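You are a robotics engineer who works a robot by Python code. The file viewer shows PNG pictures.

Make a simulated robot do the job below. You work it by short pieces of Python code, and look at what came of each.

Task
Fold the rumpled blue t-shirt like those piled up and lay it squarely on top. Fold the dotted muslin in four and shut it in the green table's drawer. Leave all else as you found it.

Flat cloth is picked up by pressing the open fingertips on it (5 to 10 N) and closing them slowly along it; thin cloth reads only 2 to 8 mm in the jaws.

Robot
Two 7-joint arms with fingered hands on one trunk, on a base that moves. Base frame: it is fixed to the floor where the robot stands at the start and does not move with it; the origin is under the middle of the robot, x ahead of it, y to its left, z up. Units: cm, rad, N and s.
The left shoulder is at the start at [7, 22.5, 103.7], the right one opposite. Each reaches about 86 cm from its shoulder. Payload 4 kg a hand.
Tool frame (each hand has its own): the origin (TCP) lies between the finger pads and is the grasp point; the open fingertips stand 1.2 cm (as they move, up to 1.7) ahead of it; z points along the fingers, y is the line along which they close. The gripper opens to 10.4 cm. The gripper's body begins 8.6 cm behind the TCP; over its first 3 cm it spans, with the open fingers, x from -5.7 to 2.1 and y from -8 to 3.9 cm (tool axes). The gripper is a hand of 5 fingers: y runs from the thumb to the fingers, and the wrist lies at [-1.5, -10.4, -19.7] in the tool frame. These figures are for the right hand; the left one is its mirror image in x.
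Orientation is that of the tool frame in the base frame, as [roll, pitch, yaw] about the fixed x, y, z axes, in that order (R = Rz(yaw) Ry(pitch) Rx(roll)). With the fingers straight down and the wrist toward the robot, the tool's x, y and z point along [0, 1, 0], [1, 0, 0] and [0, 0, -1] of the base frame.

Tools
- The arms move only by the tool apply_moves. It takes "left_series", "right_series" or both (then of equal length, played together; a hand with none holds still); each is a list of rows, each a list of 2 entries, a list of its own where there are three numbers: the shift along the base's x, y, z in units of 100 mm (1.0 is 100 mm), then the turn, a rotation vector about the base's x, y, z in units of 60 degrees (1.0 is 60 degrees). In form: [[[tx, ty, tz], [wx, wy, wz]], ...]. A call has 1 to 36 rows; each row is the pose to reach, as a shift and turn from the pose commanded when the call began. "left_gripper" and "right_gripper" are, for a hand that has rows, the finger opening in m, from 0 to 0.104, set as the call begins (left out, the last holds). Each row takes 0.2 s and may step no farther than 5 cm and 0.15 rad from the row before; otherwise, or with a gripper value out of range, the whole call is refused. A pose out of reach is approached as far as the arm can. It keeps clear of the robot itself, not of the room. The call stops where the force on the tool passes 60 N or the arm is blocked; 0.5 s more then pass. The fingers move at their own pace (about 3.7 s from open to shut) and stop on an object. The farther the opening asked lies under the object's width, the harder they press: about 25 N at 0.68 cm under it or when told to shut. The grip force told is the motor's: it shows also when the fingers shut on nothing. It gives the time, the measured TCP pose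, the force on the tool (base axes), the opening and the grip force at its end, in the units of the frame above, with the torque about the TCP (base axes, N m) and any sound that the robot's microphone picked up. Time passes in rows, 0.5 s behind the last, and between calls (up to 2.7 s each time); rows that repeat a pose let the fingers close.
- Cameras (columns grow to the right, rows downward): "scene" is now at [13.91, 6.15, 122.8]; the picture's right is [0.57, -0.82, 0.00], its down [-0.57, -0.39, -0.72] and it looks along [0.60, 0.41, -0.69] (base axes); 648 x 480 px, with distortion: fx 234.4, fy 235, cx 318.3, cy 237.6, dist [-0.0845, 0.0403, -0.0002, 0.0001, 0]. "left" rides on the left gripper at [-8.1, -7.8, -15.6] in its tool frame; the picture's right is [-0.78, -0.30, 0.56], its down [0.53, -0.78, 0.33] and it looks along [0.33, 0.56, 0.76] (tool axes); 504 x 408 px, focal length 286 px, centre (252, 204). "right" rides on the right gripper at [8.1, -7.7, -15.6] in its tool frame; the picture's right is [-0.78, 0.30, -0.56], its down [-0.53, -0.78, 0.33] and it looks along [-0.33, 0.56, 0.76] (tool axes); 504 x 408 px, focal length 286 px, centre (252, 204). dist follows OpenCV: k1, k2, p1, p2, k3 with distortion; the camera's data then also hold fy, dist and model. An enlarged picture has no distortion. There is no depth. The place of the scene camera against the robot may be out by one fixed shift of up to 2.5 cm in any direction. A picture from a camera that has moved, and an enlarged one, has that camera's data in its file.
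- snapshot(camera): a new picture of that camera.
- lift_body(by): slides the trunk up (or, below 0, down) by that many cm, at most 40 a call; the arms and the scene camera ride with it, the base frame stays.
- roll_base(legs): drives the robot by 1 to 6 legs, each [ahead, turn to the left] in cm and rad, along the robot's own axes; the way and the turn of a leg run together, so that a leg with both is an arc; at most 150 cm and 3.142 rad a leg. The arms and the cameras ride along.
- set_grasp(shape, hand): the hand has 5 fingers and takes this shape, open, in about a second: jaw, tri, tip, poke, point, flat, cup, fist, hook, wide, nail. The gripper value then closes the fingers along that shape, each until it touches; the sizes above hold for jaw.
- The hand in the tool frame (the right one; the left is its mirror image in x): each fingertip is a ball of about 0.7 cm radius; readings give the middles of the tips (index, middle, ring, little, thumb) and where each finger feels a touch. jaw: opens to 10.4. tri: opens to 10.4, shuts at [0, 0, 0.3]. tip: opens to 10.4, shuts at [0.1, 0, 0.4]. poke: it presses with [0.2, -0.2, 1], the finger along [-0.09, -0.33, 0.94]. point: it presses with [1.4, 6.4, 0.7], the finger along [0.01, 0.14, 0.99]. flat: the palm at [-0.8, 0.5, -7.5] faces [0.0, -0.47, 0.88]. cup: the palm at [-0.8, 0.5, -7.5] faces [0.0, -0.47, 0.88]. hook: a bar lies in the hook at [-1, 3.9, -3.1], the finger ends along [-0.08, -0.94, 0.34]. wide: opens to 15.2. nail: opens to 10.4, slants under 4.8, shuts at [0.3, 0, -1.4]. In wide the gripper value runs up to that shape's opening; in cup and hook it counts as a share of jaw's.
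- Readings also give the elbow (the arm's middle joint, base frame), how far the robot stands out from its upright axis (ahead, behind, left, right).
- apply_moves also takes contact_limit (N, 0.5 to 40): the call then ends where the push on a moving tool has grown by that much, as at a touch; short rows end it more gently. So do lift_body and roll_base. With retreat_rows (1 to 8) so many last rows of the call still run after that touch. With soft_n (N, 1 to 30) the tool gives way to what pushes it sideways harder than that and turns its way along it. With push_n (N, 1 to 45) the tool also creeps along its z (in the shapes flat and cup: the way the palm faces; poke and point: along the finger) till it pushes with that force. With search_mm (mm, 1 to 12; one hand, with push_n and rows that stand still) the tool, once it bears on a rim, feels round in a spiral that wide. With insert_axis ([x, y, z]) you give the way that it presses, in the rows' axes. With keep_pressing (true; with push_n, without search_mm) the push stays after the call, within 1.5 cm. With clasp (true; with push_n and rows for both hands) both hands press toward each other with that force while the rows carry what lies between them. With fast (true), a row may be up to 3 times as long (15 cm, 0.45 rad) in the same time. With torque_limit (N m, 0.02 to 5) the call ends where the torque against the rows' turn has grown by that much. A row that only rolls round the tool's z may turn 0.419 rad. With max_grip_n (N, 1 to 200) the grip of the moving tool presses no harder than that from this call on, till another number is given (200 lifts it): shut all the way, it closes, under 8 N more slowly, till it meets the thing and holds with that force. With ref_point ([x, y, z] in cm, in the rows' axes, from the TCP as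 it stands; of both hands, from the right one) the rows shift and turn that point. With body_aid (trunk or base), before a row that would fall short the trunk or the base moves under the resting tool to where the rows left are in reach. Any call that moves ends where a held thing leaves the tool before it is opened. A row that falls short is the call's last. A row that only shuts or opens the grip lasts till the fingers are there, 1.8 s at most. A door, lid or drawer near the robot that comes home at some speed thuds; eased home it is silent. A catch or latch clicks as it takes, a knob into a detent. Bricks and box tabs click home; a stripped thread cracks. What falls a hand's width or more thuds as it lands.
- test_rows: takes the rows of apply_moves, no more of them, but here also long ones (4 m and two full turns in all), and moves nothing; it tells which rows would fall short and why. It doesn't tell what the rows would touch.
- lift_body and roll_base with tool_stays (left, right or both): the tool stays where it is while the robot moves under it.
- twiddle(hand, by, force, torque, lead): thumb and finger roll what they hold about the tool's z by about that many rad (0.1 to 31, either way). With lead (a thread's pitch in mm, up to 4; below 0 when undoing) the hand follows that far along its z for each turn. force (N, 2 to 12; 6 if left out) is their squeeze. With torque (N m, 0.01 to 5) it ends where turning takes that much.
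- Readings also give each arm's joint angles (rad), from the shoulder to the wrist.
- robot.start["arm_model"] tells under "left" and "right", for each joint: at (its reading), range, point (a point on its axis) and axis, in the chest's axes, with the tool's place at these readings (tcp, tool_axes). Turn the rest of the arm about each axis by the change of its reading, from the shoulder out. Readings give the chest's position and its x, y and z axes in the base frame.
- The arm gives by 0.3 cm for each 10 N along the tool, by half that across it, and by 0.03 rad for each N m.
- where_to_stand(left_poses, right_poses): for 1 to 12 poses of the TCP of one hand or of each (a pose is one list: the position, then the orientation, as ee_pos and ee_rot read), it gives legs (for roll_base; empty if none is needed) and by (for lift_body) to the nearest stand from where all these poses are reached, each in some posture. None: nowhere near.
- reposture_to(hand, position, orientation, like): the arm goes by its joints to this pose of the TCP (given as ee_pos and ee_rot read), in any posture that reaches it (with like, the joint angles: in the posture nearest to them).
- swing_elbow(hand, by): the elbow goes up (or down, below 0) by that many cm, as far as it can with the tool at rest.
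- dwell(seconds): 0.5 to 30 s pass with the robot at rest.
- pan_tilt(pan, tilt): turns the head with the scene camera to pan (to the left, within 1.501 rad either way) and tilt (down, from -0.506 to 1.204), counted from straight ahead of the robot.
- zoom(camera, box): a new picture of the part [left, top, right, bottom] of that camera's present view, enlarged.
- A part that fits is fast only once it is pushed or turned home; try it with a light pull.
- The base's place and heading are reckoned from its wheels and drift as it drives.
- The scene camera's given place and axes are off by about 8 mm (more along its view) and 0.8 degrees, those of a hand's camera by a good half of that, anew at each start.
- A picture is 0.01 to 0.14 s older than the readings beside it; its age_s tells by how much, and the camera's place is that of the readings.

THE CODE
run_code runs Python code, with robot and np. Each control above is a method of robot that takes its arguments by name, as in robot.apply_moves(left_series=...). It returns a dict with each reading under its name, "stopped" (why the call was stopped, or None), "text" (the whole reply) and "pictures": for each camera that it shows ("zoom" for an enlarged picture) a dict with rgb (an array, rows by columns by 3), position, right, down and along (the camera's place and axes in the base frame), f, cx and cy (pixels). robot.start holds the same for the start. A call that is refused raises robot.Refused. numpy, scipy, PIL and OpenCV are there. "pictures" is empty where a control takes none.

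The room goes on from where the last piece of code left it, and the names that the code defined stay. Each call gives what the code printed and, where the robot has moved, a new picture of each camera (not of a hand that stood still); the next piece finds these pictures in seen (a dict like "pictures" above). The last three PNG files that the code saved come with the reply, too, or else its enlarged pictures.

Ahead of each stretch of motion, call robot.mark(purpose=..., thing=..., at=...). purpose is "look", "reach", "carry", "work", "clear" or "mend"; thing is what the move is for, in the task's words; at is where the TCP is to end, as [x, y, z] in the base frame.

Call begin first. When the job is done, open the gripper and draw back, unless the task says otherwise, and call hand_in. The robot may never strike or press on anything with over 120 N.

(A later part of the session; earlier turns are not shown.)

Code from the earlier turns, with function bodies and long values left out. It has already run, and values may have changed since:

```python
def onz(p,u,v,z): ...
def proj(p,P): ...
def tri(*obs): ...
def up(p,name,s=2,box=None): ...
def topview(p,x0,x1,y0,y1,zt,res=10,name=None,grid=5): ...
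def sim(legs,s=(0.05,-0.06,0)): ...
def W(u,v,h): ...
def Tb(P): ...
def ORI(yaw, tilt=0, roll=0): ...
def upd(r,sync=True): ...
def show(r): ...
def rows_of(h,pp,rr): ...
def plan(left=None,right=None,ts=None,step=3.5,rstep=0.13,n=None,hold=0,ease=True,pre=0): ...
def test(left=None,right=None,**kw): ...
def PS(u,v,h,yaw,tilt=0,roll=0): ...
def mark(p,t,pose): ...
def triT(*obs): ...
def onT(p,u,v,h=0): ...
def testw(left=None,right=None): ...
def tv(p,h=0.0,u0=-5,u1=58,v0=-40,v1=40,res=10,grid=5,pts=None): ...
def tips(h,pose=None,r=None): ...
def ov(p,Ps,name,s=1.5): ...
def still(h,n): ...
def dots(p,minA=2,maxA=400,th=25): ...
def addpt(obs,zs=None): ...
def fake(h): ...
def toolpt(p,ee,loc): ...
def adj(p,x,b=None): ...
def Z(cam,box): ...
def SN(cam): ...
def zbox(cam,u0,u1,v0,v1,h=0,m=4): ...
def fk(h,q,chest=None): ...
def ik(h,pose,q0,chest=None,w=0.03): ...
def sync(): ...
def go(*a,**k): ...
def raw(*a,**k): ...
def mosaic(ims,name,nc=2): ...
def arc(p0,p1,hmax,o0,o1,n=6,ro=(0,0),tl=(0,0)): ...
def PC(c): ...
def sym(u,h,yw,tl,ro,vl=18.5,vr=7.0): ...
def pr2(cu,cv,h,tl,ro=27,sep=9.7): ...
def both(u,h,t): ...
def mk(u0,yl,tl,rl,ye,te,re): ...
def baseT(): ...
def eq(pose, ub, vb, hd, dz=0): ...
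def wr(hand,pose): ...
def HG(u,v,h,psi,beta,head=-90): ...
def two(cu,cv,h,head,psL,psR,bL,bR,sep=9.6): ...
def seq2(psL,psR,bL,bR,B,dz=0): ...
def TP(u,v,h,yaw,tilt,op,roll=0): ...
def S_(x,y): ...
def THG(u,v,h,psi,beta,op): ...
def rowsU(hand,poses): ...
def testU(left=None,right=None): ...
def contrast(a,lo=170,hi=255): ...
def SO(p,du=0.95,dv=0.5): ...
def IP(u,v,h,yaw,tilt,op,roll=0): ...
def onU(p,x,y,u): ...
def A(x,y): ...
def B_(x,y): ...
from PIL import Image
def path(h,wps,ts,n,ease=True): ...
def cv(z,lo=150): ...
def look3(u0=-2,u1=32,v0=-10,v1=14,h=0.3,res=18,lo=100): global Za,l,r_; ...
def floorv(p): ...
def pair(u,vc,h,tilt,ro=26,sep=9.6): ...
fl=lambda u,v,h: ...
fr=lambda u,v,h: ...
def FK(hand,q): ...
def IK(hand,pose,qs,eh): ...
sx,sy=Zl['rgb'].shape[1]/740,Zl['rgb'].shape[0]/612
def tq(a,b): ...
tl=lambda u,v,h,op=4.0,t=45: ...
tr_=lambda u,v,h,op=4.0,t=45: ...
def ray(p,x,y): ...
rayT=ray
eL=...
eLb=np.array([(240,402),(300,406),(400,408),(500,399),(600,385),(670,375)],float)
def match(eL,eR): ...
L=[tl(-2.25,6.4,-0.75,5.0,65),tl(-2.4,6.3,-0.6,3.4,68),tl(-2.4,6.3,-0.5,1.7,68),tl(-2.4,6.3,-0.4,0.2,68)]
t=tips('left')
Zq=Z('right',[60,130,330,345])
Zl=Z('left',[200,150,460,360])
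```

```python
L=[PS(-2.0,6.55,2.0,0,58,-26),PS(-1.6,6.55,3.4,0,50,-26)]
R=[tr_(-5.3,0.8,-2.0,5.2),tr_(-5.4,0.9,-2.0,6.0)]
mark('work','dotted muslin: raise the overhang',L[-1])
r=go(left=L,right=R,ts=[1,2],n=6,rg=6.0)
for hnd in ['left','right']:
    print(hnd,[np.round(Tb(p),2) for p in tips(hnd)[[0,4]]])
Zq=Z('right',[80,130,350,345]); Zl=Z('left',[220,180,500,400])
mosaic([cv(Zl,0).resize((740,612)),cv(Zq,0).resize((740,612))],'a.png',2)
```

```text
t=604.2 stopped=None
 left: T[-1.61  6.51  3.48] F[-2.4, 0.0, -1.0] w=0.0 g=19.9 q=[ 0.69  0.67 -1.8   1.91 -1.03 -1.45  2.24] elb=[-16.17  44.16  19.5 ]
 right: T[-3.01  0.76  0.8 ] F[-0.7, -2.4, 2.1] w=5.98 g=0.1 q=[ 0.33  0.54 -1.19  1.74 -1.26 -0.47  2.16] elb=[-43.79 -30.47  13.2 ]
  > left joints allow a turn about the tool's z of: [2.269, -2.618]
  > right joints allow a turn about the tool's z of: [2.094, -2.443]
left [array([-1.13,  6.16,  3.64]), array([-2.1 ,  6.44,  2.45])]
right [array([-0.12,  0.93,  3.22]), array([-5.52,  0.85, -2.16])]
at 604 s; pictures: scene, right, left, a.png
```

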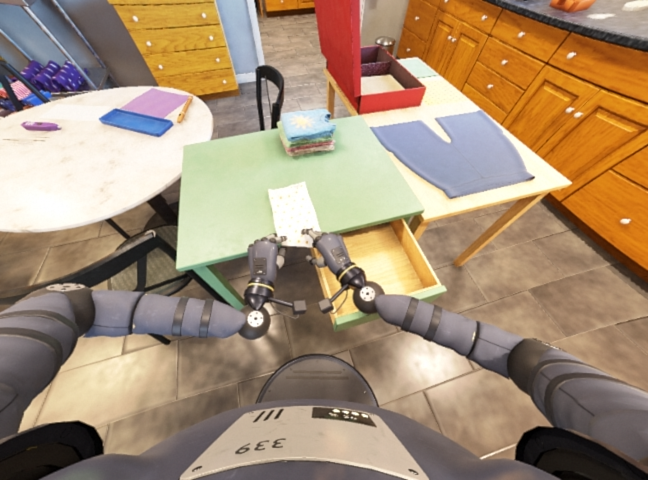

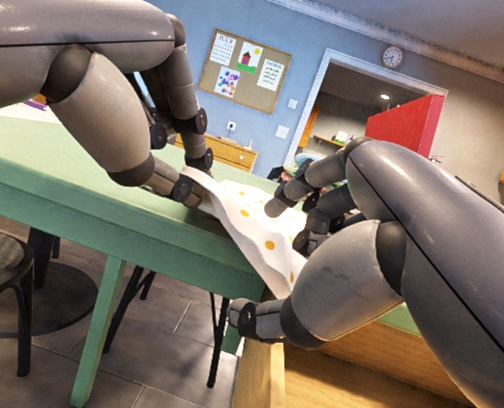

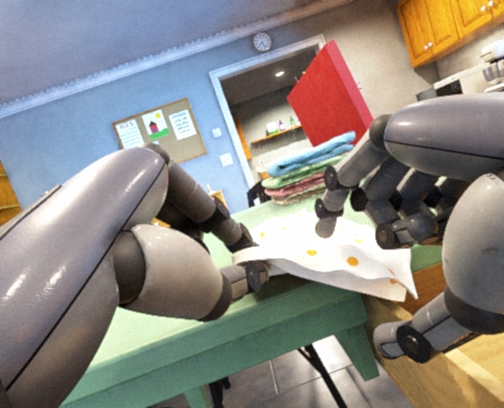

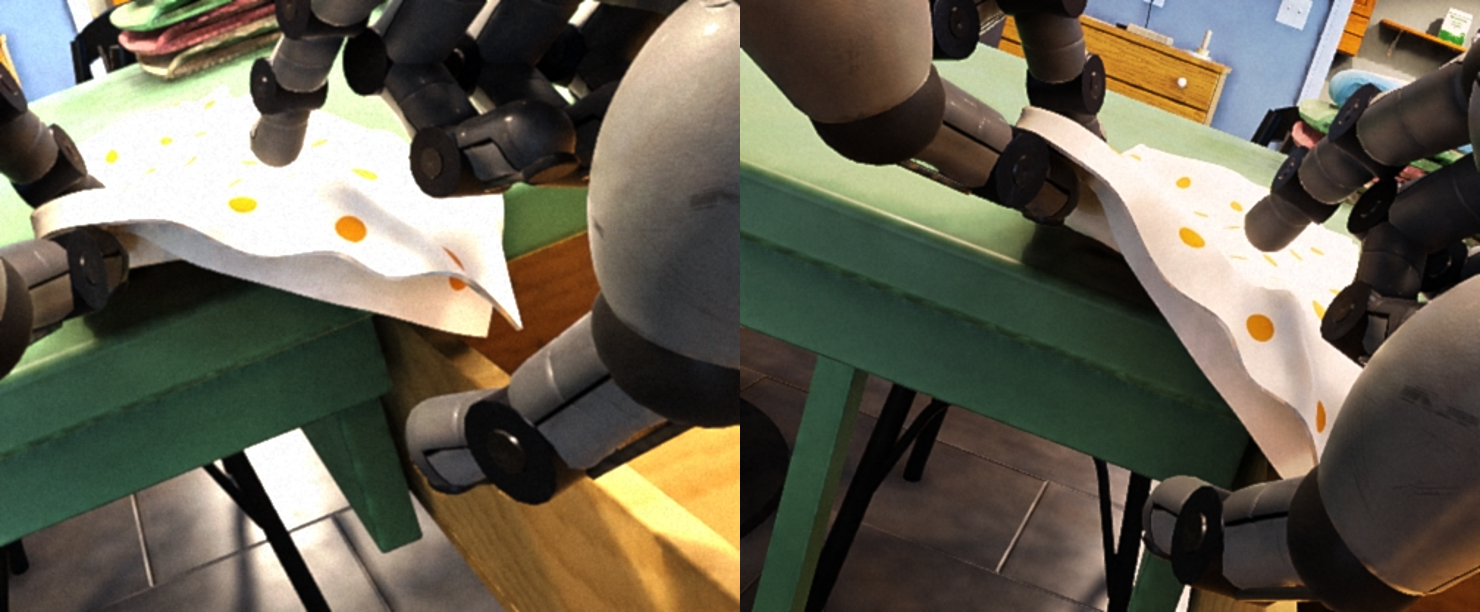

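```python
for nm,a,b in [('d2',(243,204),(1191,237)),('d3',(349,228),(1260,327)),('d4',(456,264),(1321,414)),('corner',(33,212),(1021,115))]:
    print(nm,tq(a,b))
eL=np.array([(130,220),(165,220),(200,235),(240,253),(290,255),(330,253),(360,265),(390,278),(440,271),(480,288),(520,328)],float)
eLb=np.array([(130,232),(180,259),(230,275),(300,295),(380,315),(440,330),(487,337)],float)
print('top');match(eL,[(1100,178),(1140,240),(1180,288),(1220,320),(1250,372),(1290,402),(1315,450)])
print('bottom'); match(eLb,[(1120,255),(1160,315),(1200,370),(1240,422),(1280,473)])
def pl_pt(p,x,y,uu):
    o,d=rayT(p,x,y); return np.round(o+d*(uu-o[0])/d[0],2)
for nm,a in [('bot corner',(487,337)),('top corner',(520,328))]:
    print(nm,[pl_pt(Zl,a[0]*sx,a[1]*sy,uu) for uu in (-1,-2,-3)])
Zs=SO(zbox('scene',-6,8,-8,10,h=0,m=1),0.85,0.55); cv(Zs,30).resize((1296,962)).save('s.png')
```

```text
d2 (array([-2.94,  2.76,  2.76]), [0.1, 0.1])
d3 (array([-2.34,  0.42,  1.08]), [0.08, 0.08])
d4 (array([-2.73, -1.67, -0.42]), [0.16, 0.16])
corner (array([-3.35,  7.33,  4.29]), [0.01, 0.01])
top
(1100, 178) [] 0.1
(1140, 240) [array([-1.57,  3.99,  2.  ]), array([-1.99,  3.95,  2.1 ]), array([-3.02,  3.87,  2.34])] 0.0
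(1180, 288) [array([ 4.16,  2.78, -0.63]), array([-7.81,  2.47,  3.05]), array([-7.97,  2.47,  3.09])] 0.0
(1220, 320) [array([27.37,  0.32, -8.97])] 0.0
(1250, 372) [array([-1.01,  0.11, -0.54]), array([-1.37,  0.15, -0.42]), array([-2.05,  0.23, -0.18]), array([-2.37,  0.26, -0.07]), array([-2.84,  0.32,  0.1 ]), array([-7.62,  0.76,  1.99]), array([-7.93,  0.8 ,  2.1 ]), array([-8.13,  0.82,  2.16]), array([-8.32,  0.85,  2.23])] 0.0
(1290, 402) [array([ 52.8 ,  -9.88, -22.87]), array([11.86, -3.26, -6.21])] 0.0
(1315, 450) [array([12.56, -5.23, -8.19]), array([-2.21, -2.03, -1.44]), array([-2.61, -1.94, -1.27])] 0.0
bottom
(1120, 255) [array([-0.58,  4.48,  1.16]), array([-1.18,  4.42,  1.31]), array([-1.56,  4.38,  1.41]), array([-1.92,  4.34,  1.51]), array([-2.44,  4.29,  1.65]), array([-2.77,  4.25,  1.75]), array([-3.24,  4.2 ,  1.88])] 0.0
(1160, 315) [array([-0.26,  2.94, -0.17]), array([-0.82,  2.92,  0.02]), array([-1.35,  2.91,  0.2 ]), array([-2.09,  2.88,  0.45]), array([-2.56,  2.87,  0.6 ]), array([-3.  ,  2.85,  0.75]), array([-3.62,  2.83,  0.96])] 0.0
(1200, 370) [array([ 0.4 ,  1.36, -1.55]), array([-0.27,  1.38, -1.29]), array([-0.89,  1.41, -1.04]), array([-1.76,  1.44, -0.7 ]), array([-2.55,  1.47, -0.39]), array([-3.04,  1.49, -0.2 ]), array([-3.51,  1.51, -0.02])] 0.0
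(1240, 422) [array([ 1.05, -0.32, -2.93]), array([ 0.03, -0.21, -2.48]), array([-0.6 , -0.13, -2.2 ]), array([-1.31, -0.05, -1.88]), array([-1.73, -0.01, -1.7 ]), array([-2.32,  0.06, -1.44]), array([-3.05,  0.15, -1.11])] 0.0
(1280, 473) [array([ 2.65, -2.29, -4.84]), array([ 2.06, -2.18, -4.55]), array([ 1.22, -2.02, -4.14]), array([ 0.7 , -1.92, -3.88]), array([-0.04, -1.78, -3.51]), array([-1.3 , -1.55, -2.88]), array([-2.95, -1.24, -2.05]), array([-4.55, -0.95, -1.25])] 0.0
bot corner [array([-1.  , -2.59, -3.65]), array([-2.  , -2.15, -3.01]), array([-3.  , -1.7 , -2.37])]
top corner [array([-1.  , -3.51, -3.75]), array([-2.  , -3.02, -3.1 ]), array([-3.  , -2.52, -2.45])]
at 604 s; pictures: s.png
```

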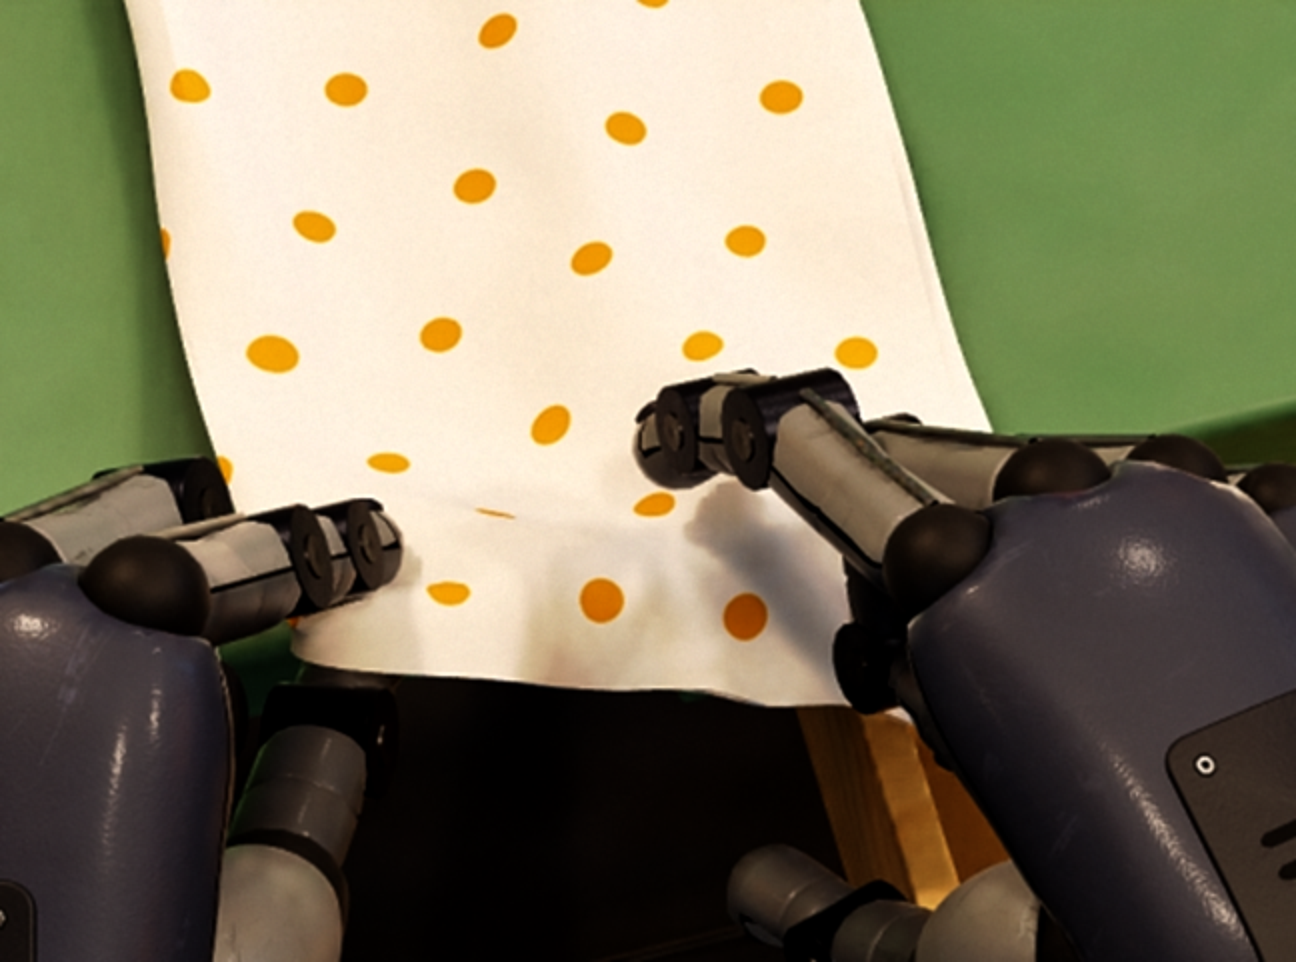

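```python
R=[tr_(-3.6,1.8,-1.8,6),tr_(-1.25,2.0,-1.6,6),tr_(-1.15,1.2,-0.7,6),tr_(-0.9,-0.4,0.7,6),tr_(-0.9,-2.1,1.8,6)]
mark('reach','dotted muslin: under the open corner',R[-1])
r=go(right=R,ts=[1,2.2,3.1,4.4,5.7],n=14,contact_limit=10)
for hnd in ['left','right']:
    print(hnd,[np.round(Tb(p),2) for p in tips(hnd)[[0,4]]])
Zq=Z('right',[80,170,350,385]); Zl=Z('left',[220,170,500,390])
mosaic([cv(Zl,0).resize((740,612)),cv(Zq,0).resize((740,612))],'a.png',2)
Zs=SO(zbox('scene',-6,8,-8,10,h=0,m=1),0.85,0.55); cv(Zs,30).resize((1296,962)).save('s.png')
```

```text
t=608.5 stopped=None
 left: T[-1.62  6.5   3.42] F[-3.4, 0.6, -0.6] w=0.0 g=19.5 q=[ 0.69  0.67 -1.79  1.91 -1.02 -1.45  2.24] elb=[-16.17  44.16  19.5 ]
 right: T[ 1.5  -2.25  4.65] F[-0.6, -2.2, 1.6] w=5.98 g=0.0 q=[ 0.46  0.58 -1.16  1.74 -1.06 -0.4   2.08] elb=[-40.92 -32.3   15.3 ]
  > right joints allow a turn about the tool's z of: [2.269, -0.175]
left [array([-1.14,  6.15,  3.58]), array([-2.12,  6.43,  2.39])]
right [array([ 4.37, -2.07,  7.1 ]), array([-0.99, -2.15,  1.66])]
at 609 s; pictures: scene, right, a.png, s.png
```

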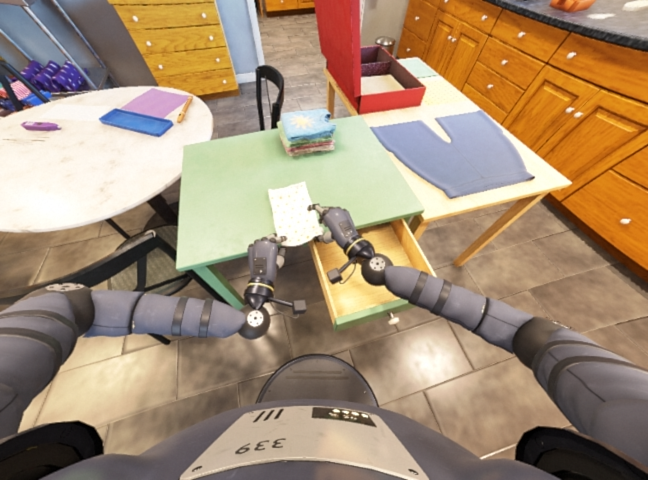

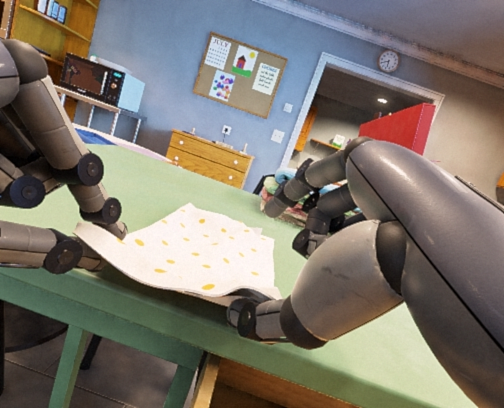

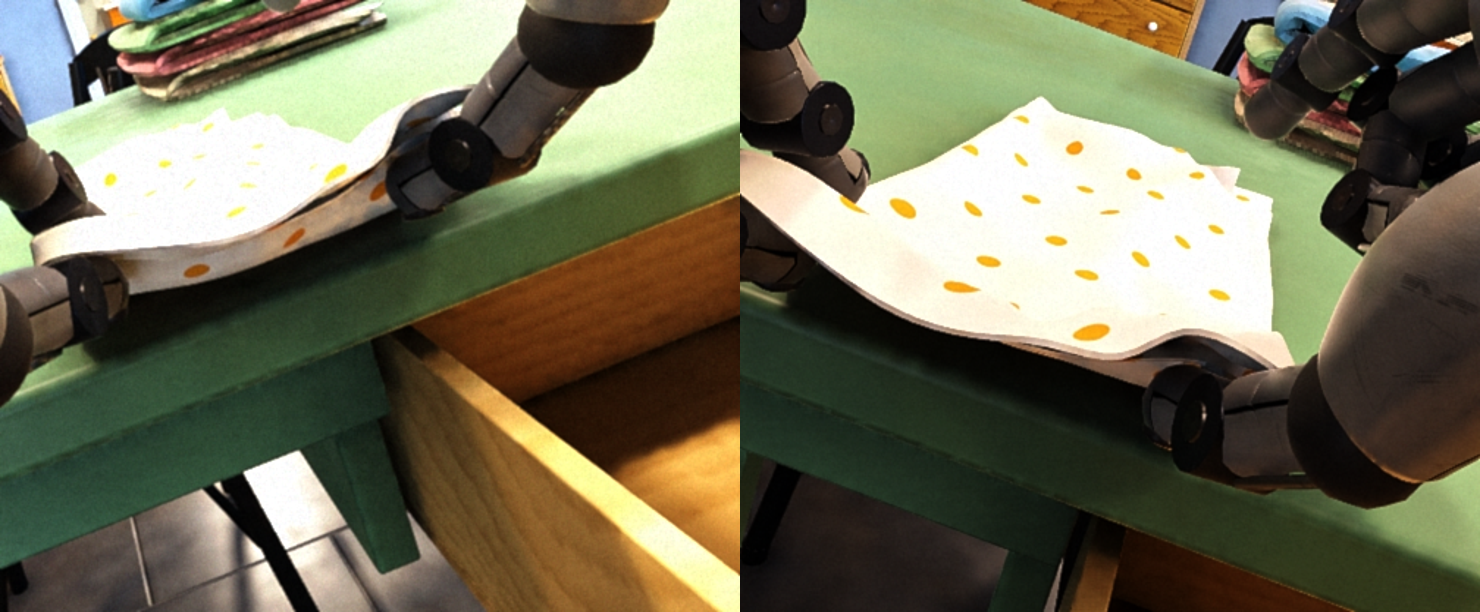

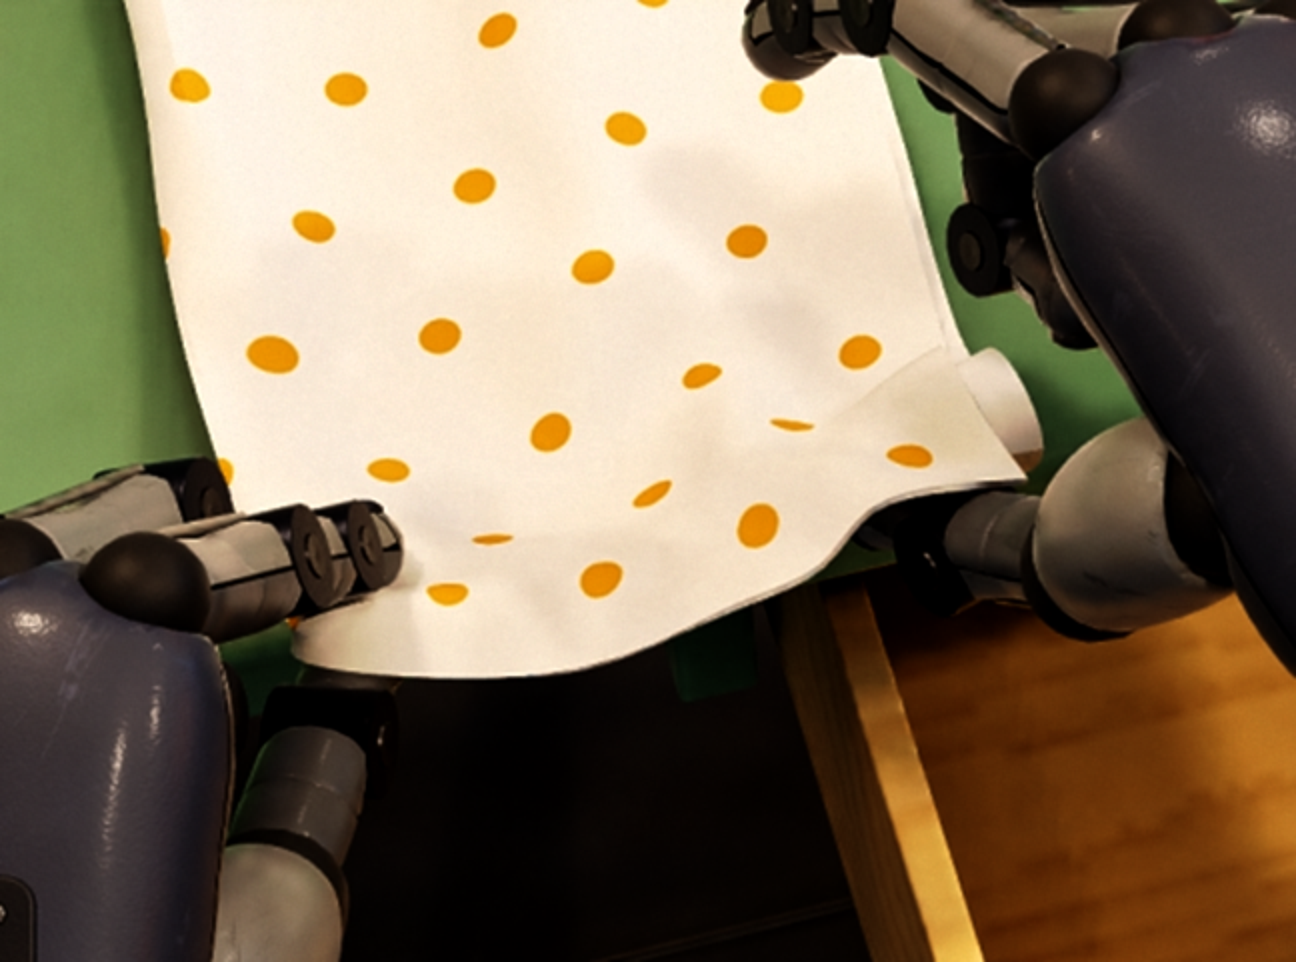

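```python
R=[tr_(-0.9,-2.1,1.8,4.6,48),tr_(-0.9,-2.1,1.8,3.0,50),tr_(-0.95,-2.1,1.85,1.4,50),tr_(-1.0,-2.1,1.9,0.2,50)]
mark('reach','dotted muslin: pinch the open corner',R[-1])
r=go(right=R,ts=[1,2.15,3.3,4.15],n=10,ease=False,hold=3,rg=0,max_grip_n=20)
t=tips('right'); print([np.round(Tb(p),2) for p in t[[0,4]]],np.linalg.norm(t[0]-t[4]))
Zq=Z('right',[120,170,350,355]); Zl=Z('left',[220,150,500,370])
mosaic([cv(Zl,0).resize((740,612)),cv(Zq,0).resize((740,612))],'a.png',2)
Zs=SO(zbox('scene',-6,8,-8,10,h=0,m=1),0.85,0.55); cv(Zs,30).resize((1296,962)).save('s.png')
```

```text
t=611.6 stopped=None
 left: T[-1.62  6.5   3.42] F[-3.4, 0.5, -0.6] w=0.0 g=19.9 q=[ 0.69  0.67 -1.79  1.91 -1.02 -1.45  2.24] elb=[-16.17  44.16  19.5 ]
 right: T[-0.71 -2.22  2.77] F[-1.3, -2.1, 3.9] w=0.0 g=20.2 q=[ 0.34  0.57 -1.12  1.7  -1.49 -0.42  2.37] elb=[-43.61 -31.31  13.8 ]
  > right joints allow a turn about the tool's z of: [2.094, -2.443]
[array([-0.19, -1.89,  2.79]), array([-1.15, -2.02,  1.62])] 1.5152887513606141
at 612 s; pictures: scene, right, a.png, s.png
```

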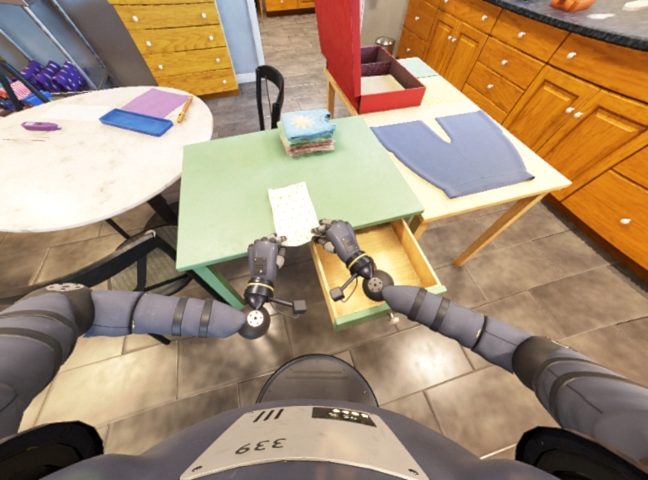

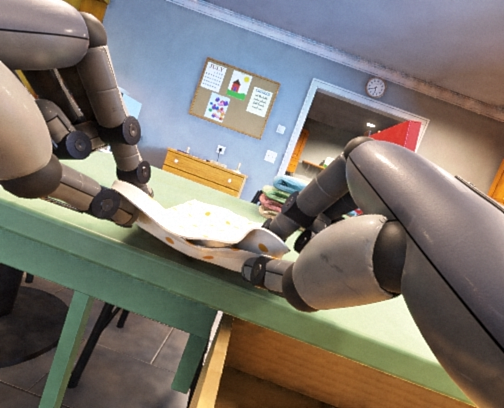

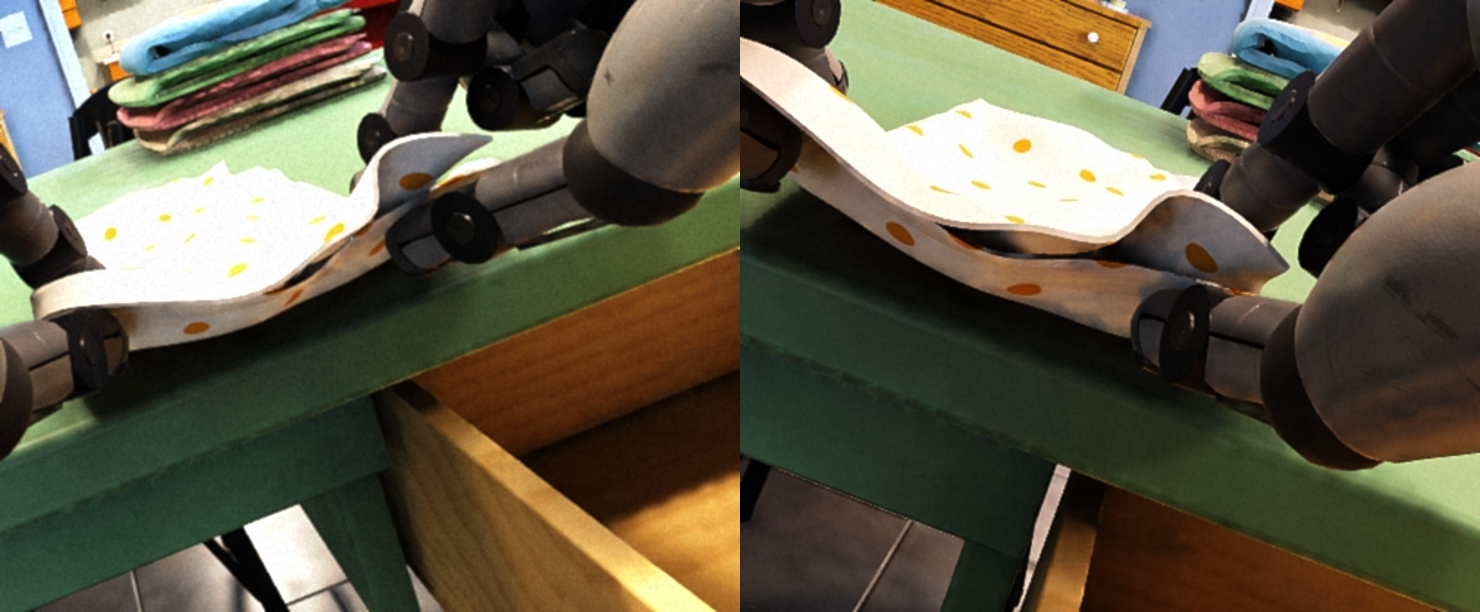

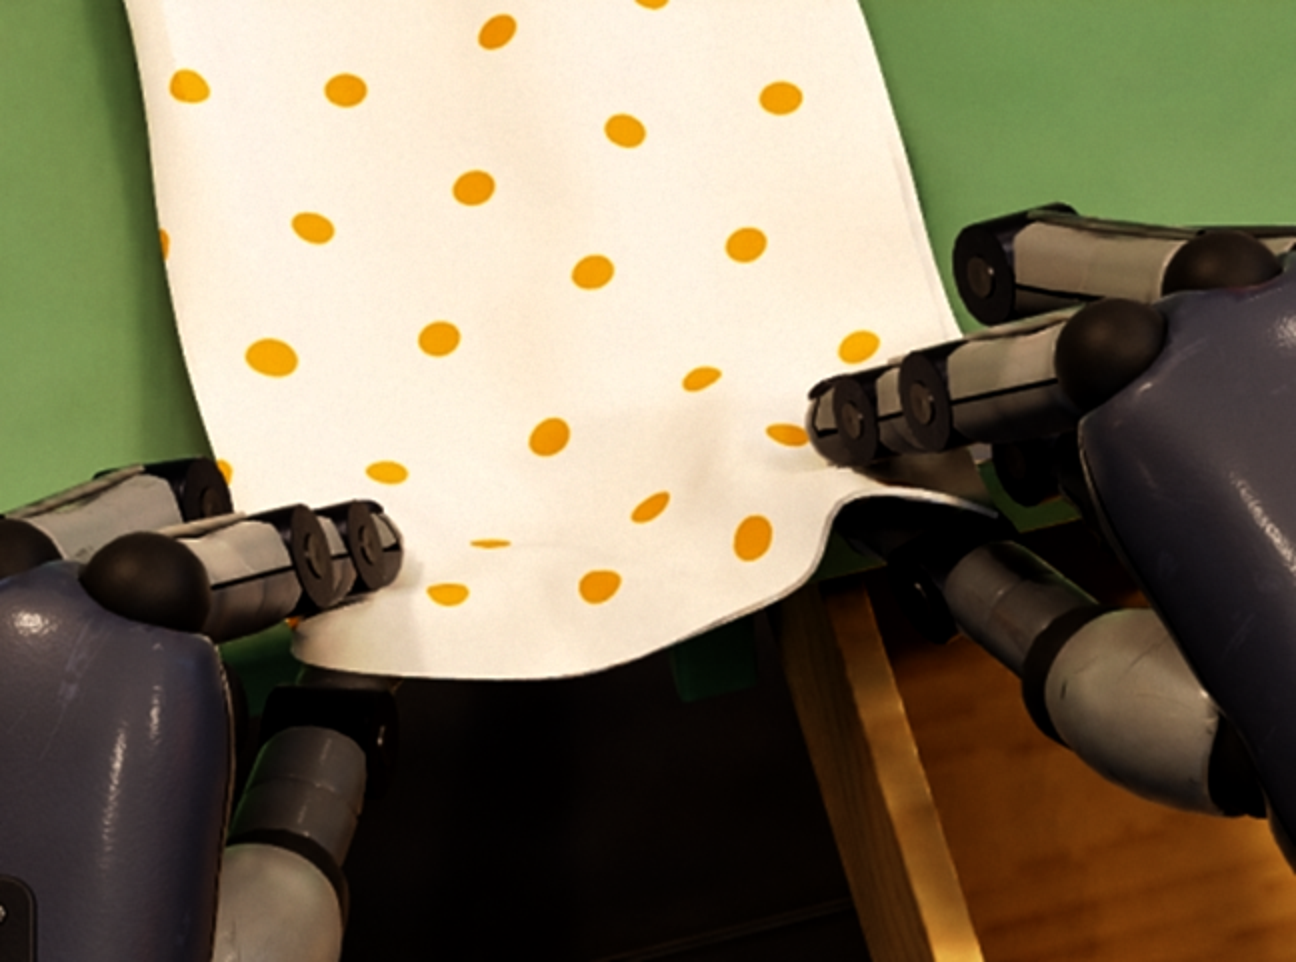

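```python
SEP=8.75
def pr(u,vc,h,t,ro=26): return pair(u,vc,h,t,ro,SEP)
sq=[pr(-0.8,2.15,7,44),pr(1,2.0,14,32),pr(1.5,1.2,21,18),pr(0,-1,27,8)]
rest=[pr(-7,-9,27,4),pr(-15,-16.5,20,0),pr(-16,-16.5,13.5,0),pr(-4.5,-16.5,0.5,0),pr(-9,-16.5,-3.5,0),pr(-14.5,-16.5,-9.5,5)]
testU(left=[p[0] for p in sq+rest],right=[p[1] for p in sq+rest])
mark('carry','dotted muslin',sq[-1][0])
r=go(left=[p[0] for p in sq],right=[p[1] for p in sq],ts=[1,2.1,3.2,4.4],n=17)
for hnd in ['left','right']:
    t=tips(hnd); print(hnd,[np.round(Tb(p),2) for p in t[[0,4]]],np.linalg.norm(t[0]-t[4]))
Zs=SO(zbox('scene',-4,4,-9,8,h=15,m=7),0.85,0.55); cv(Zs,30).resize((1296,962)).save('s.png')
```

```text
every row is in reach
t=615.5 stopped=None
 left: T[ 0.01  3.37 27.03] F[-0.6, -0.8, -0.8] w=0.0 g=20.4 q=[ 1.32  0.71 -1.24  2.29  0.67 -1.56  1.83] elb=[-7.45 43.   34.8 ]
 right: T[-0.04 -5.39 27.09] F[0.8, -0.8, 0.4] w=0.0 g=19.7 q=[ 1.52  0.77 -1.44  2.04  1.06 -0.92  1.28] elb=[-31.06 -40.28  39.5 ]
  > left joints allow a turn about the tool's z of: [1.222, -1.222]
  > right joints allow a turn about the tool's z of: [2.793, -0.524]
left [array([ 0.47,  3.02, 26.83]), array([-1.05,  3.3 , 26.6 ])] 1.5656627989449068
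right [array([ 0.36, -5.06, 26.76]), array([-1.13, -5.18, 26.53])] 1.5152887513606046
at 616 s; pictures: scene, right, left, s.png
```

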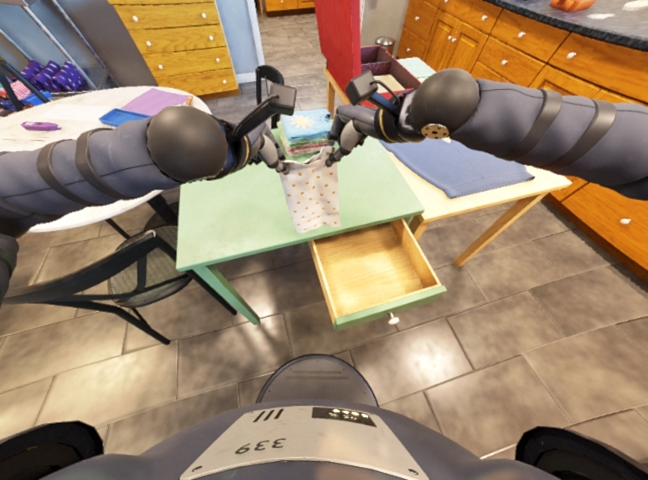

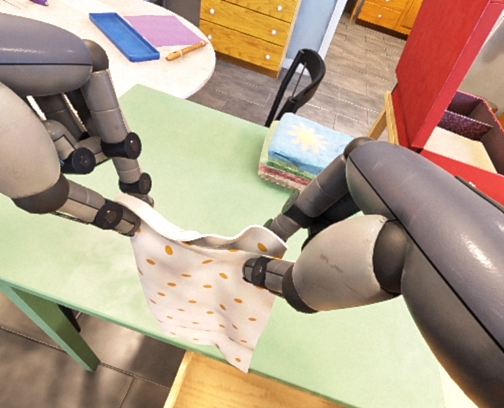

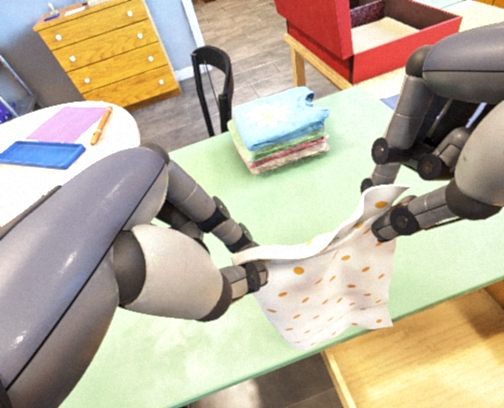

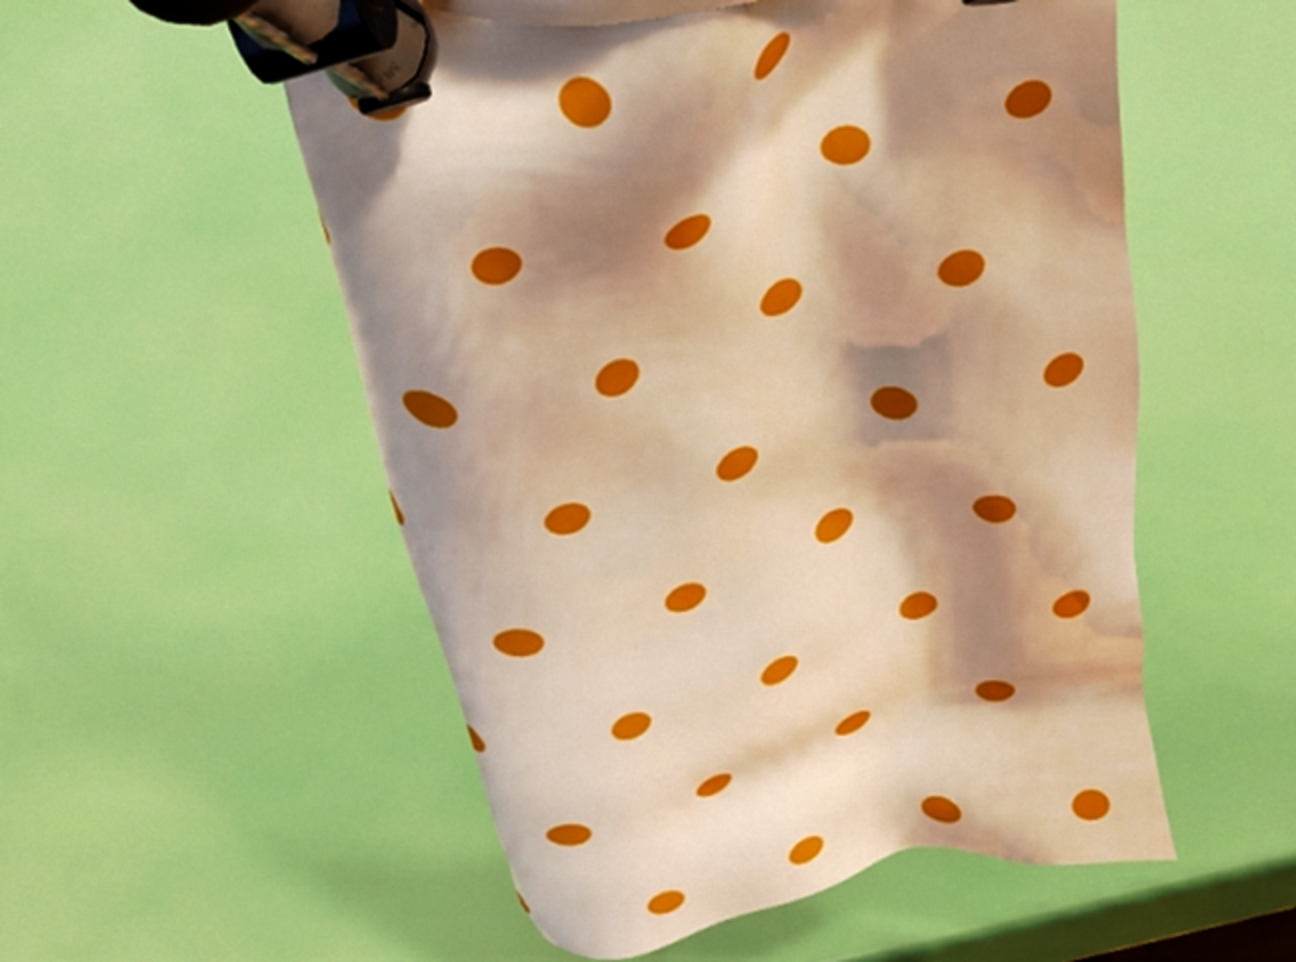

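```python
l=PC('left'); r_=PC('right'); sc=SO(PC('scene'),0.85,0.55)
k=648/1296
print('bottom corner',triT((l,393,325),(r_,247,373)),triT((l,393,325),(r_,247,373),(Zs,1176*k,859*480/962)))
print('dot',triT((Zs,1091*k,804*480/962),(l,384,300)))
Zd=SO(Z('scene',[295,205,460,335]),0.85,0.55)
Image.fromarray(Zd['rgb']).resize((1296,962)).save('s.png')
mosaic([tv(Zd,-3.3,-28,4,-36,3,18,2),tv(Zd,-11.6,-28,12,-36,3,18,2).crop((0,0,702,720))],'m.png',2)
Zl=Z('left',[260,260,420,370]); Zq=Z('right',[140,280,290,390])
mosaic([cv(Zl,60).resize((740,612)),cv(Zq,60).resize((740,612))],'a.png',2)
```

```text
bottom corner (array([-1.69, -9.67,  3.51]), [0.26, 0.26]) (array([-1.72, -9.57,  3.68]), [0.25, 0.28, 0.12])
dot (array([  2.12, -10.07,   1.09]), [1.09, 1.09])
at 618 s; pictures: s.png, m.png, a.png
```

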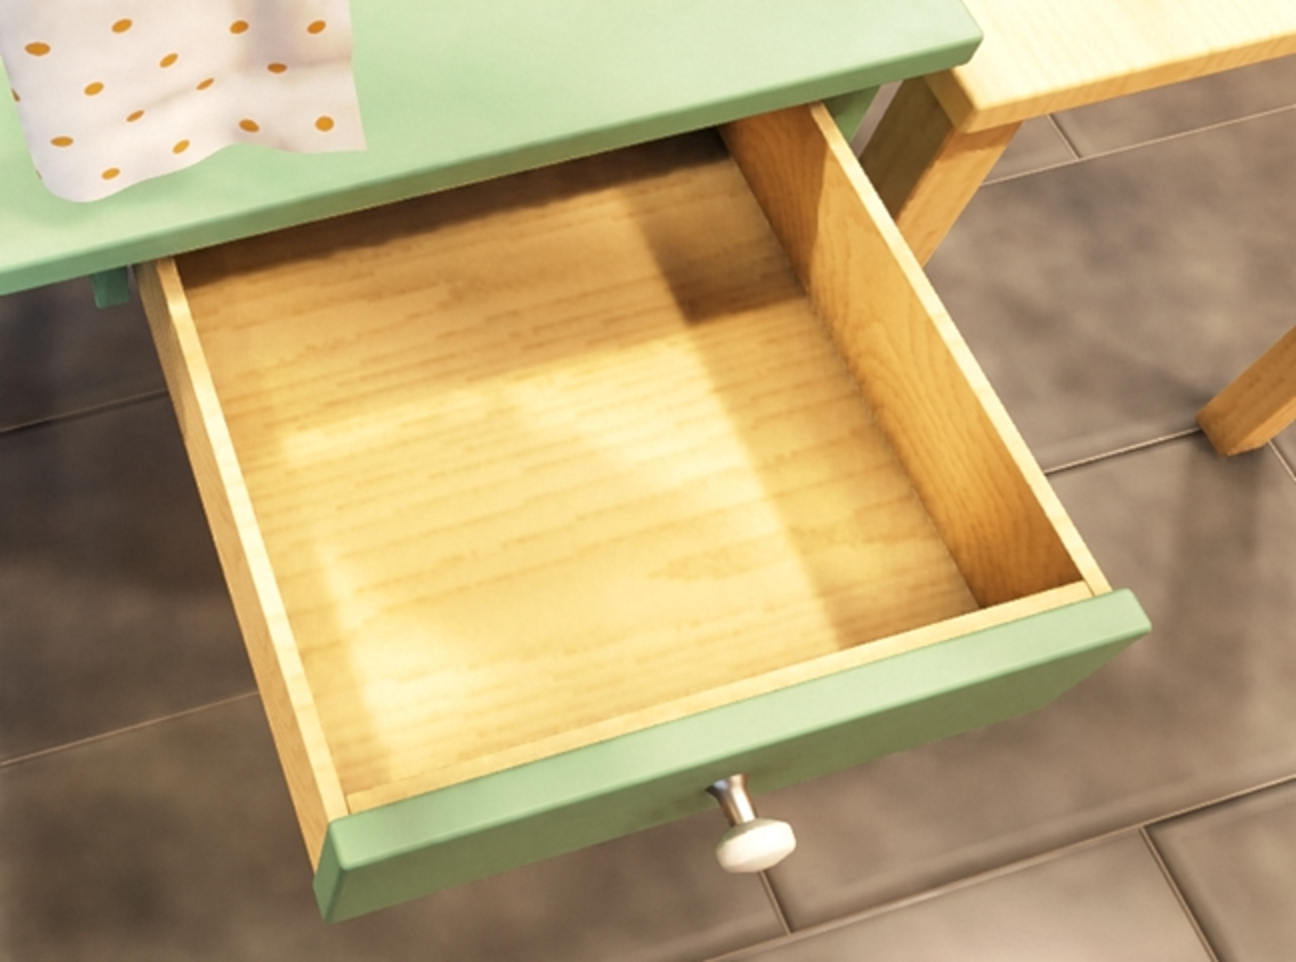

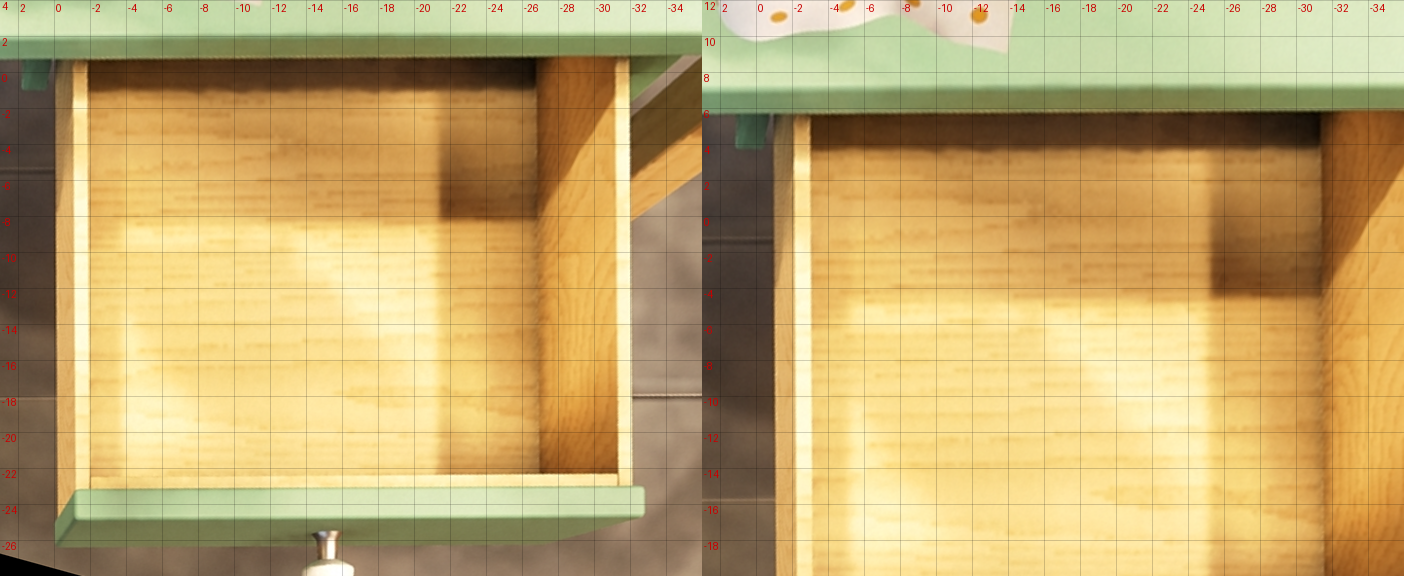

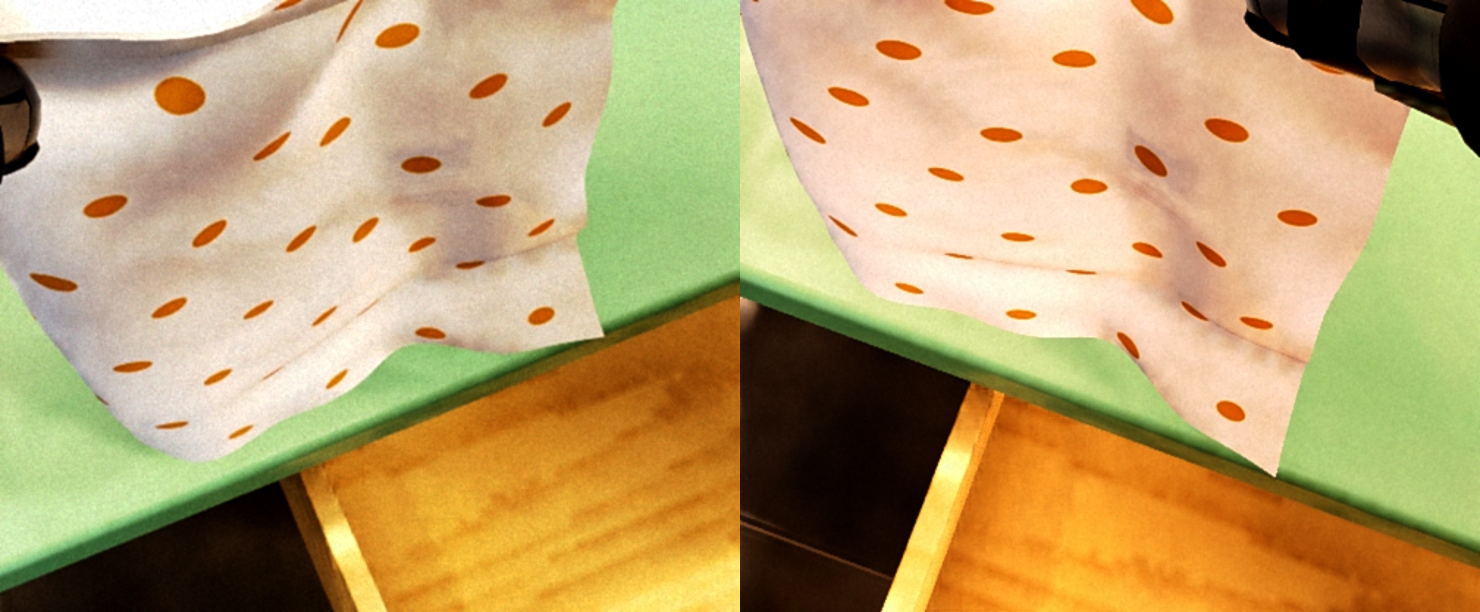

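```python
def pr(u,vc,h,t,ro=22,dh=0.25): return PS(u,vc+SEP/2,h+dh,0,t,-ro),PS(u,vc-SEP/2,h-dh,0,t,ro)
VC=-16.65
sq=[pr(-5,-7.5,26.5,5,25,0.1),pr(-12,-14.5,24,2,23),pr(-15.8,VC,19,0),pr(-16.6,VC,13.4,0)]
rest=[pr(-14,VC,9,0),pr(-5,VC,0.5,0),pr(-8,VC,-3.5,0),pr(-12.7,VC,-9.5,3)]
testU(left=[p[0] for p in sq+rest],right=[p[1] for p in sq+rest])
mark('carry','dotted muslin: into the drawer',sq[-1][0])
r=go(left=[p[0] for p in sq],right=[p[1] for p in sq],ts=[1.2,2.5,3.5,4.6],n=18)
for hnd in ['left','right']:
    t=tips(hnd); print(hnd,[np.round(Tb(p),2) for p in t[[0,4]]],np.linalg.norm(t[0]-t[4]))
```

```text
every row is in reach
t=621.8 stopped=None
 left: T[-16.54 -12.32  13.55] F[-1.0, -1.3, 0.9] w=0.0 g=19.8 q=[ 1.34  0.01 -1.73  2.05  0.58 -1.74  2.42] elb=[-7.08 20.32 32.9 ]
 right: T[-16.58 -21.08  13.1 ] F[0.1, -0.3, 0.1] w=0.0 g=20.0 q=[ 1.25  1.45 -1.61  2.3   1.1  -0.61  0.87] elb=[-52.56 -45.78  38.6 ]
  > left joints allow a turn about the tool's z of: [4.887, -0.873]
  > right joints allow a turn about the tool's z of: [2.094, -0.175]
left [array([-16.11, -12.65,  13.27]), array([-17.65, -12.37,  13.27])] 1.5656627989449057
right [array([-16.23, -20.78,  12.69]), array([-17.74, -20.9 ,  12.69])] 1.5152887513606135
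at 622 s; pictures: scene, right, left
```

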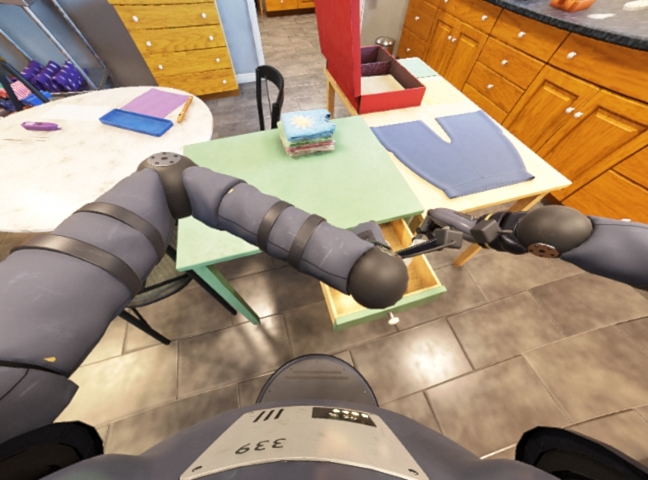

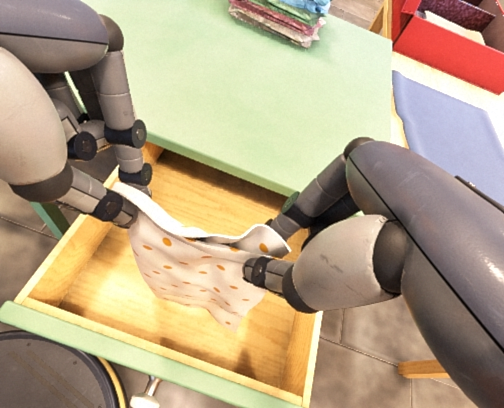

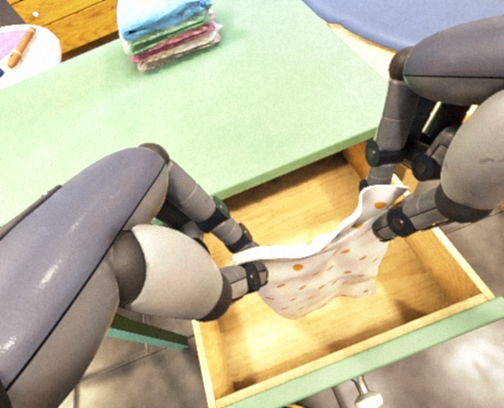

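```python
Zl=Z('left',[250,240,400,340]); Zq=Z('right',[125,240,275,340])
mosaic([cv(Zl,100).resize((740,612)),cv(Zq,100).resize((740,612))],'a.png',2)
l=PC('left'); r_=PC('right')
print(triT((l,376,294),(r_,232,333)))
print('drawer corners', triT((l,478,297),(r_,303,395)), triT((l,213,400),(r_,22,297)))
```

```text
(array([-18.  , -23.55,  -8.49]), [0.27, 0.27])
drawer corners (array([-21.81, -34.94, -10.8 ]), [0.02, 0.02]) (array([-22.87,  -3.4 ,  -0.01]), [0.22, 0.22])
at 622 s; pictures: a.png
```

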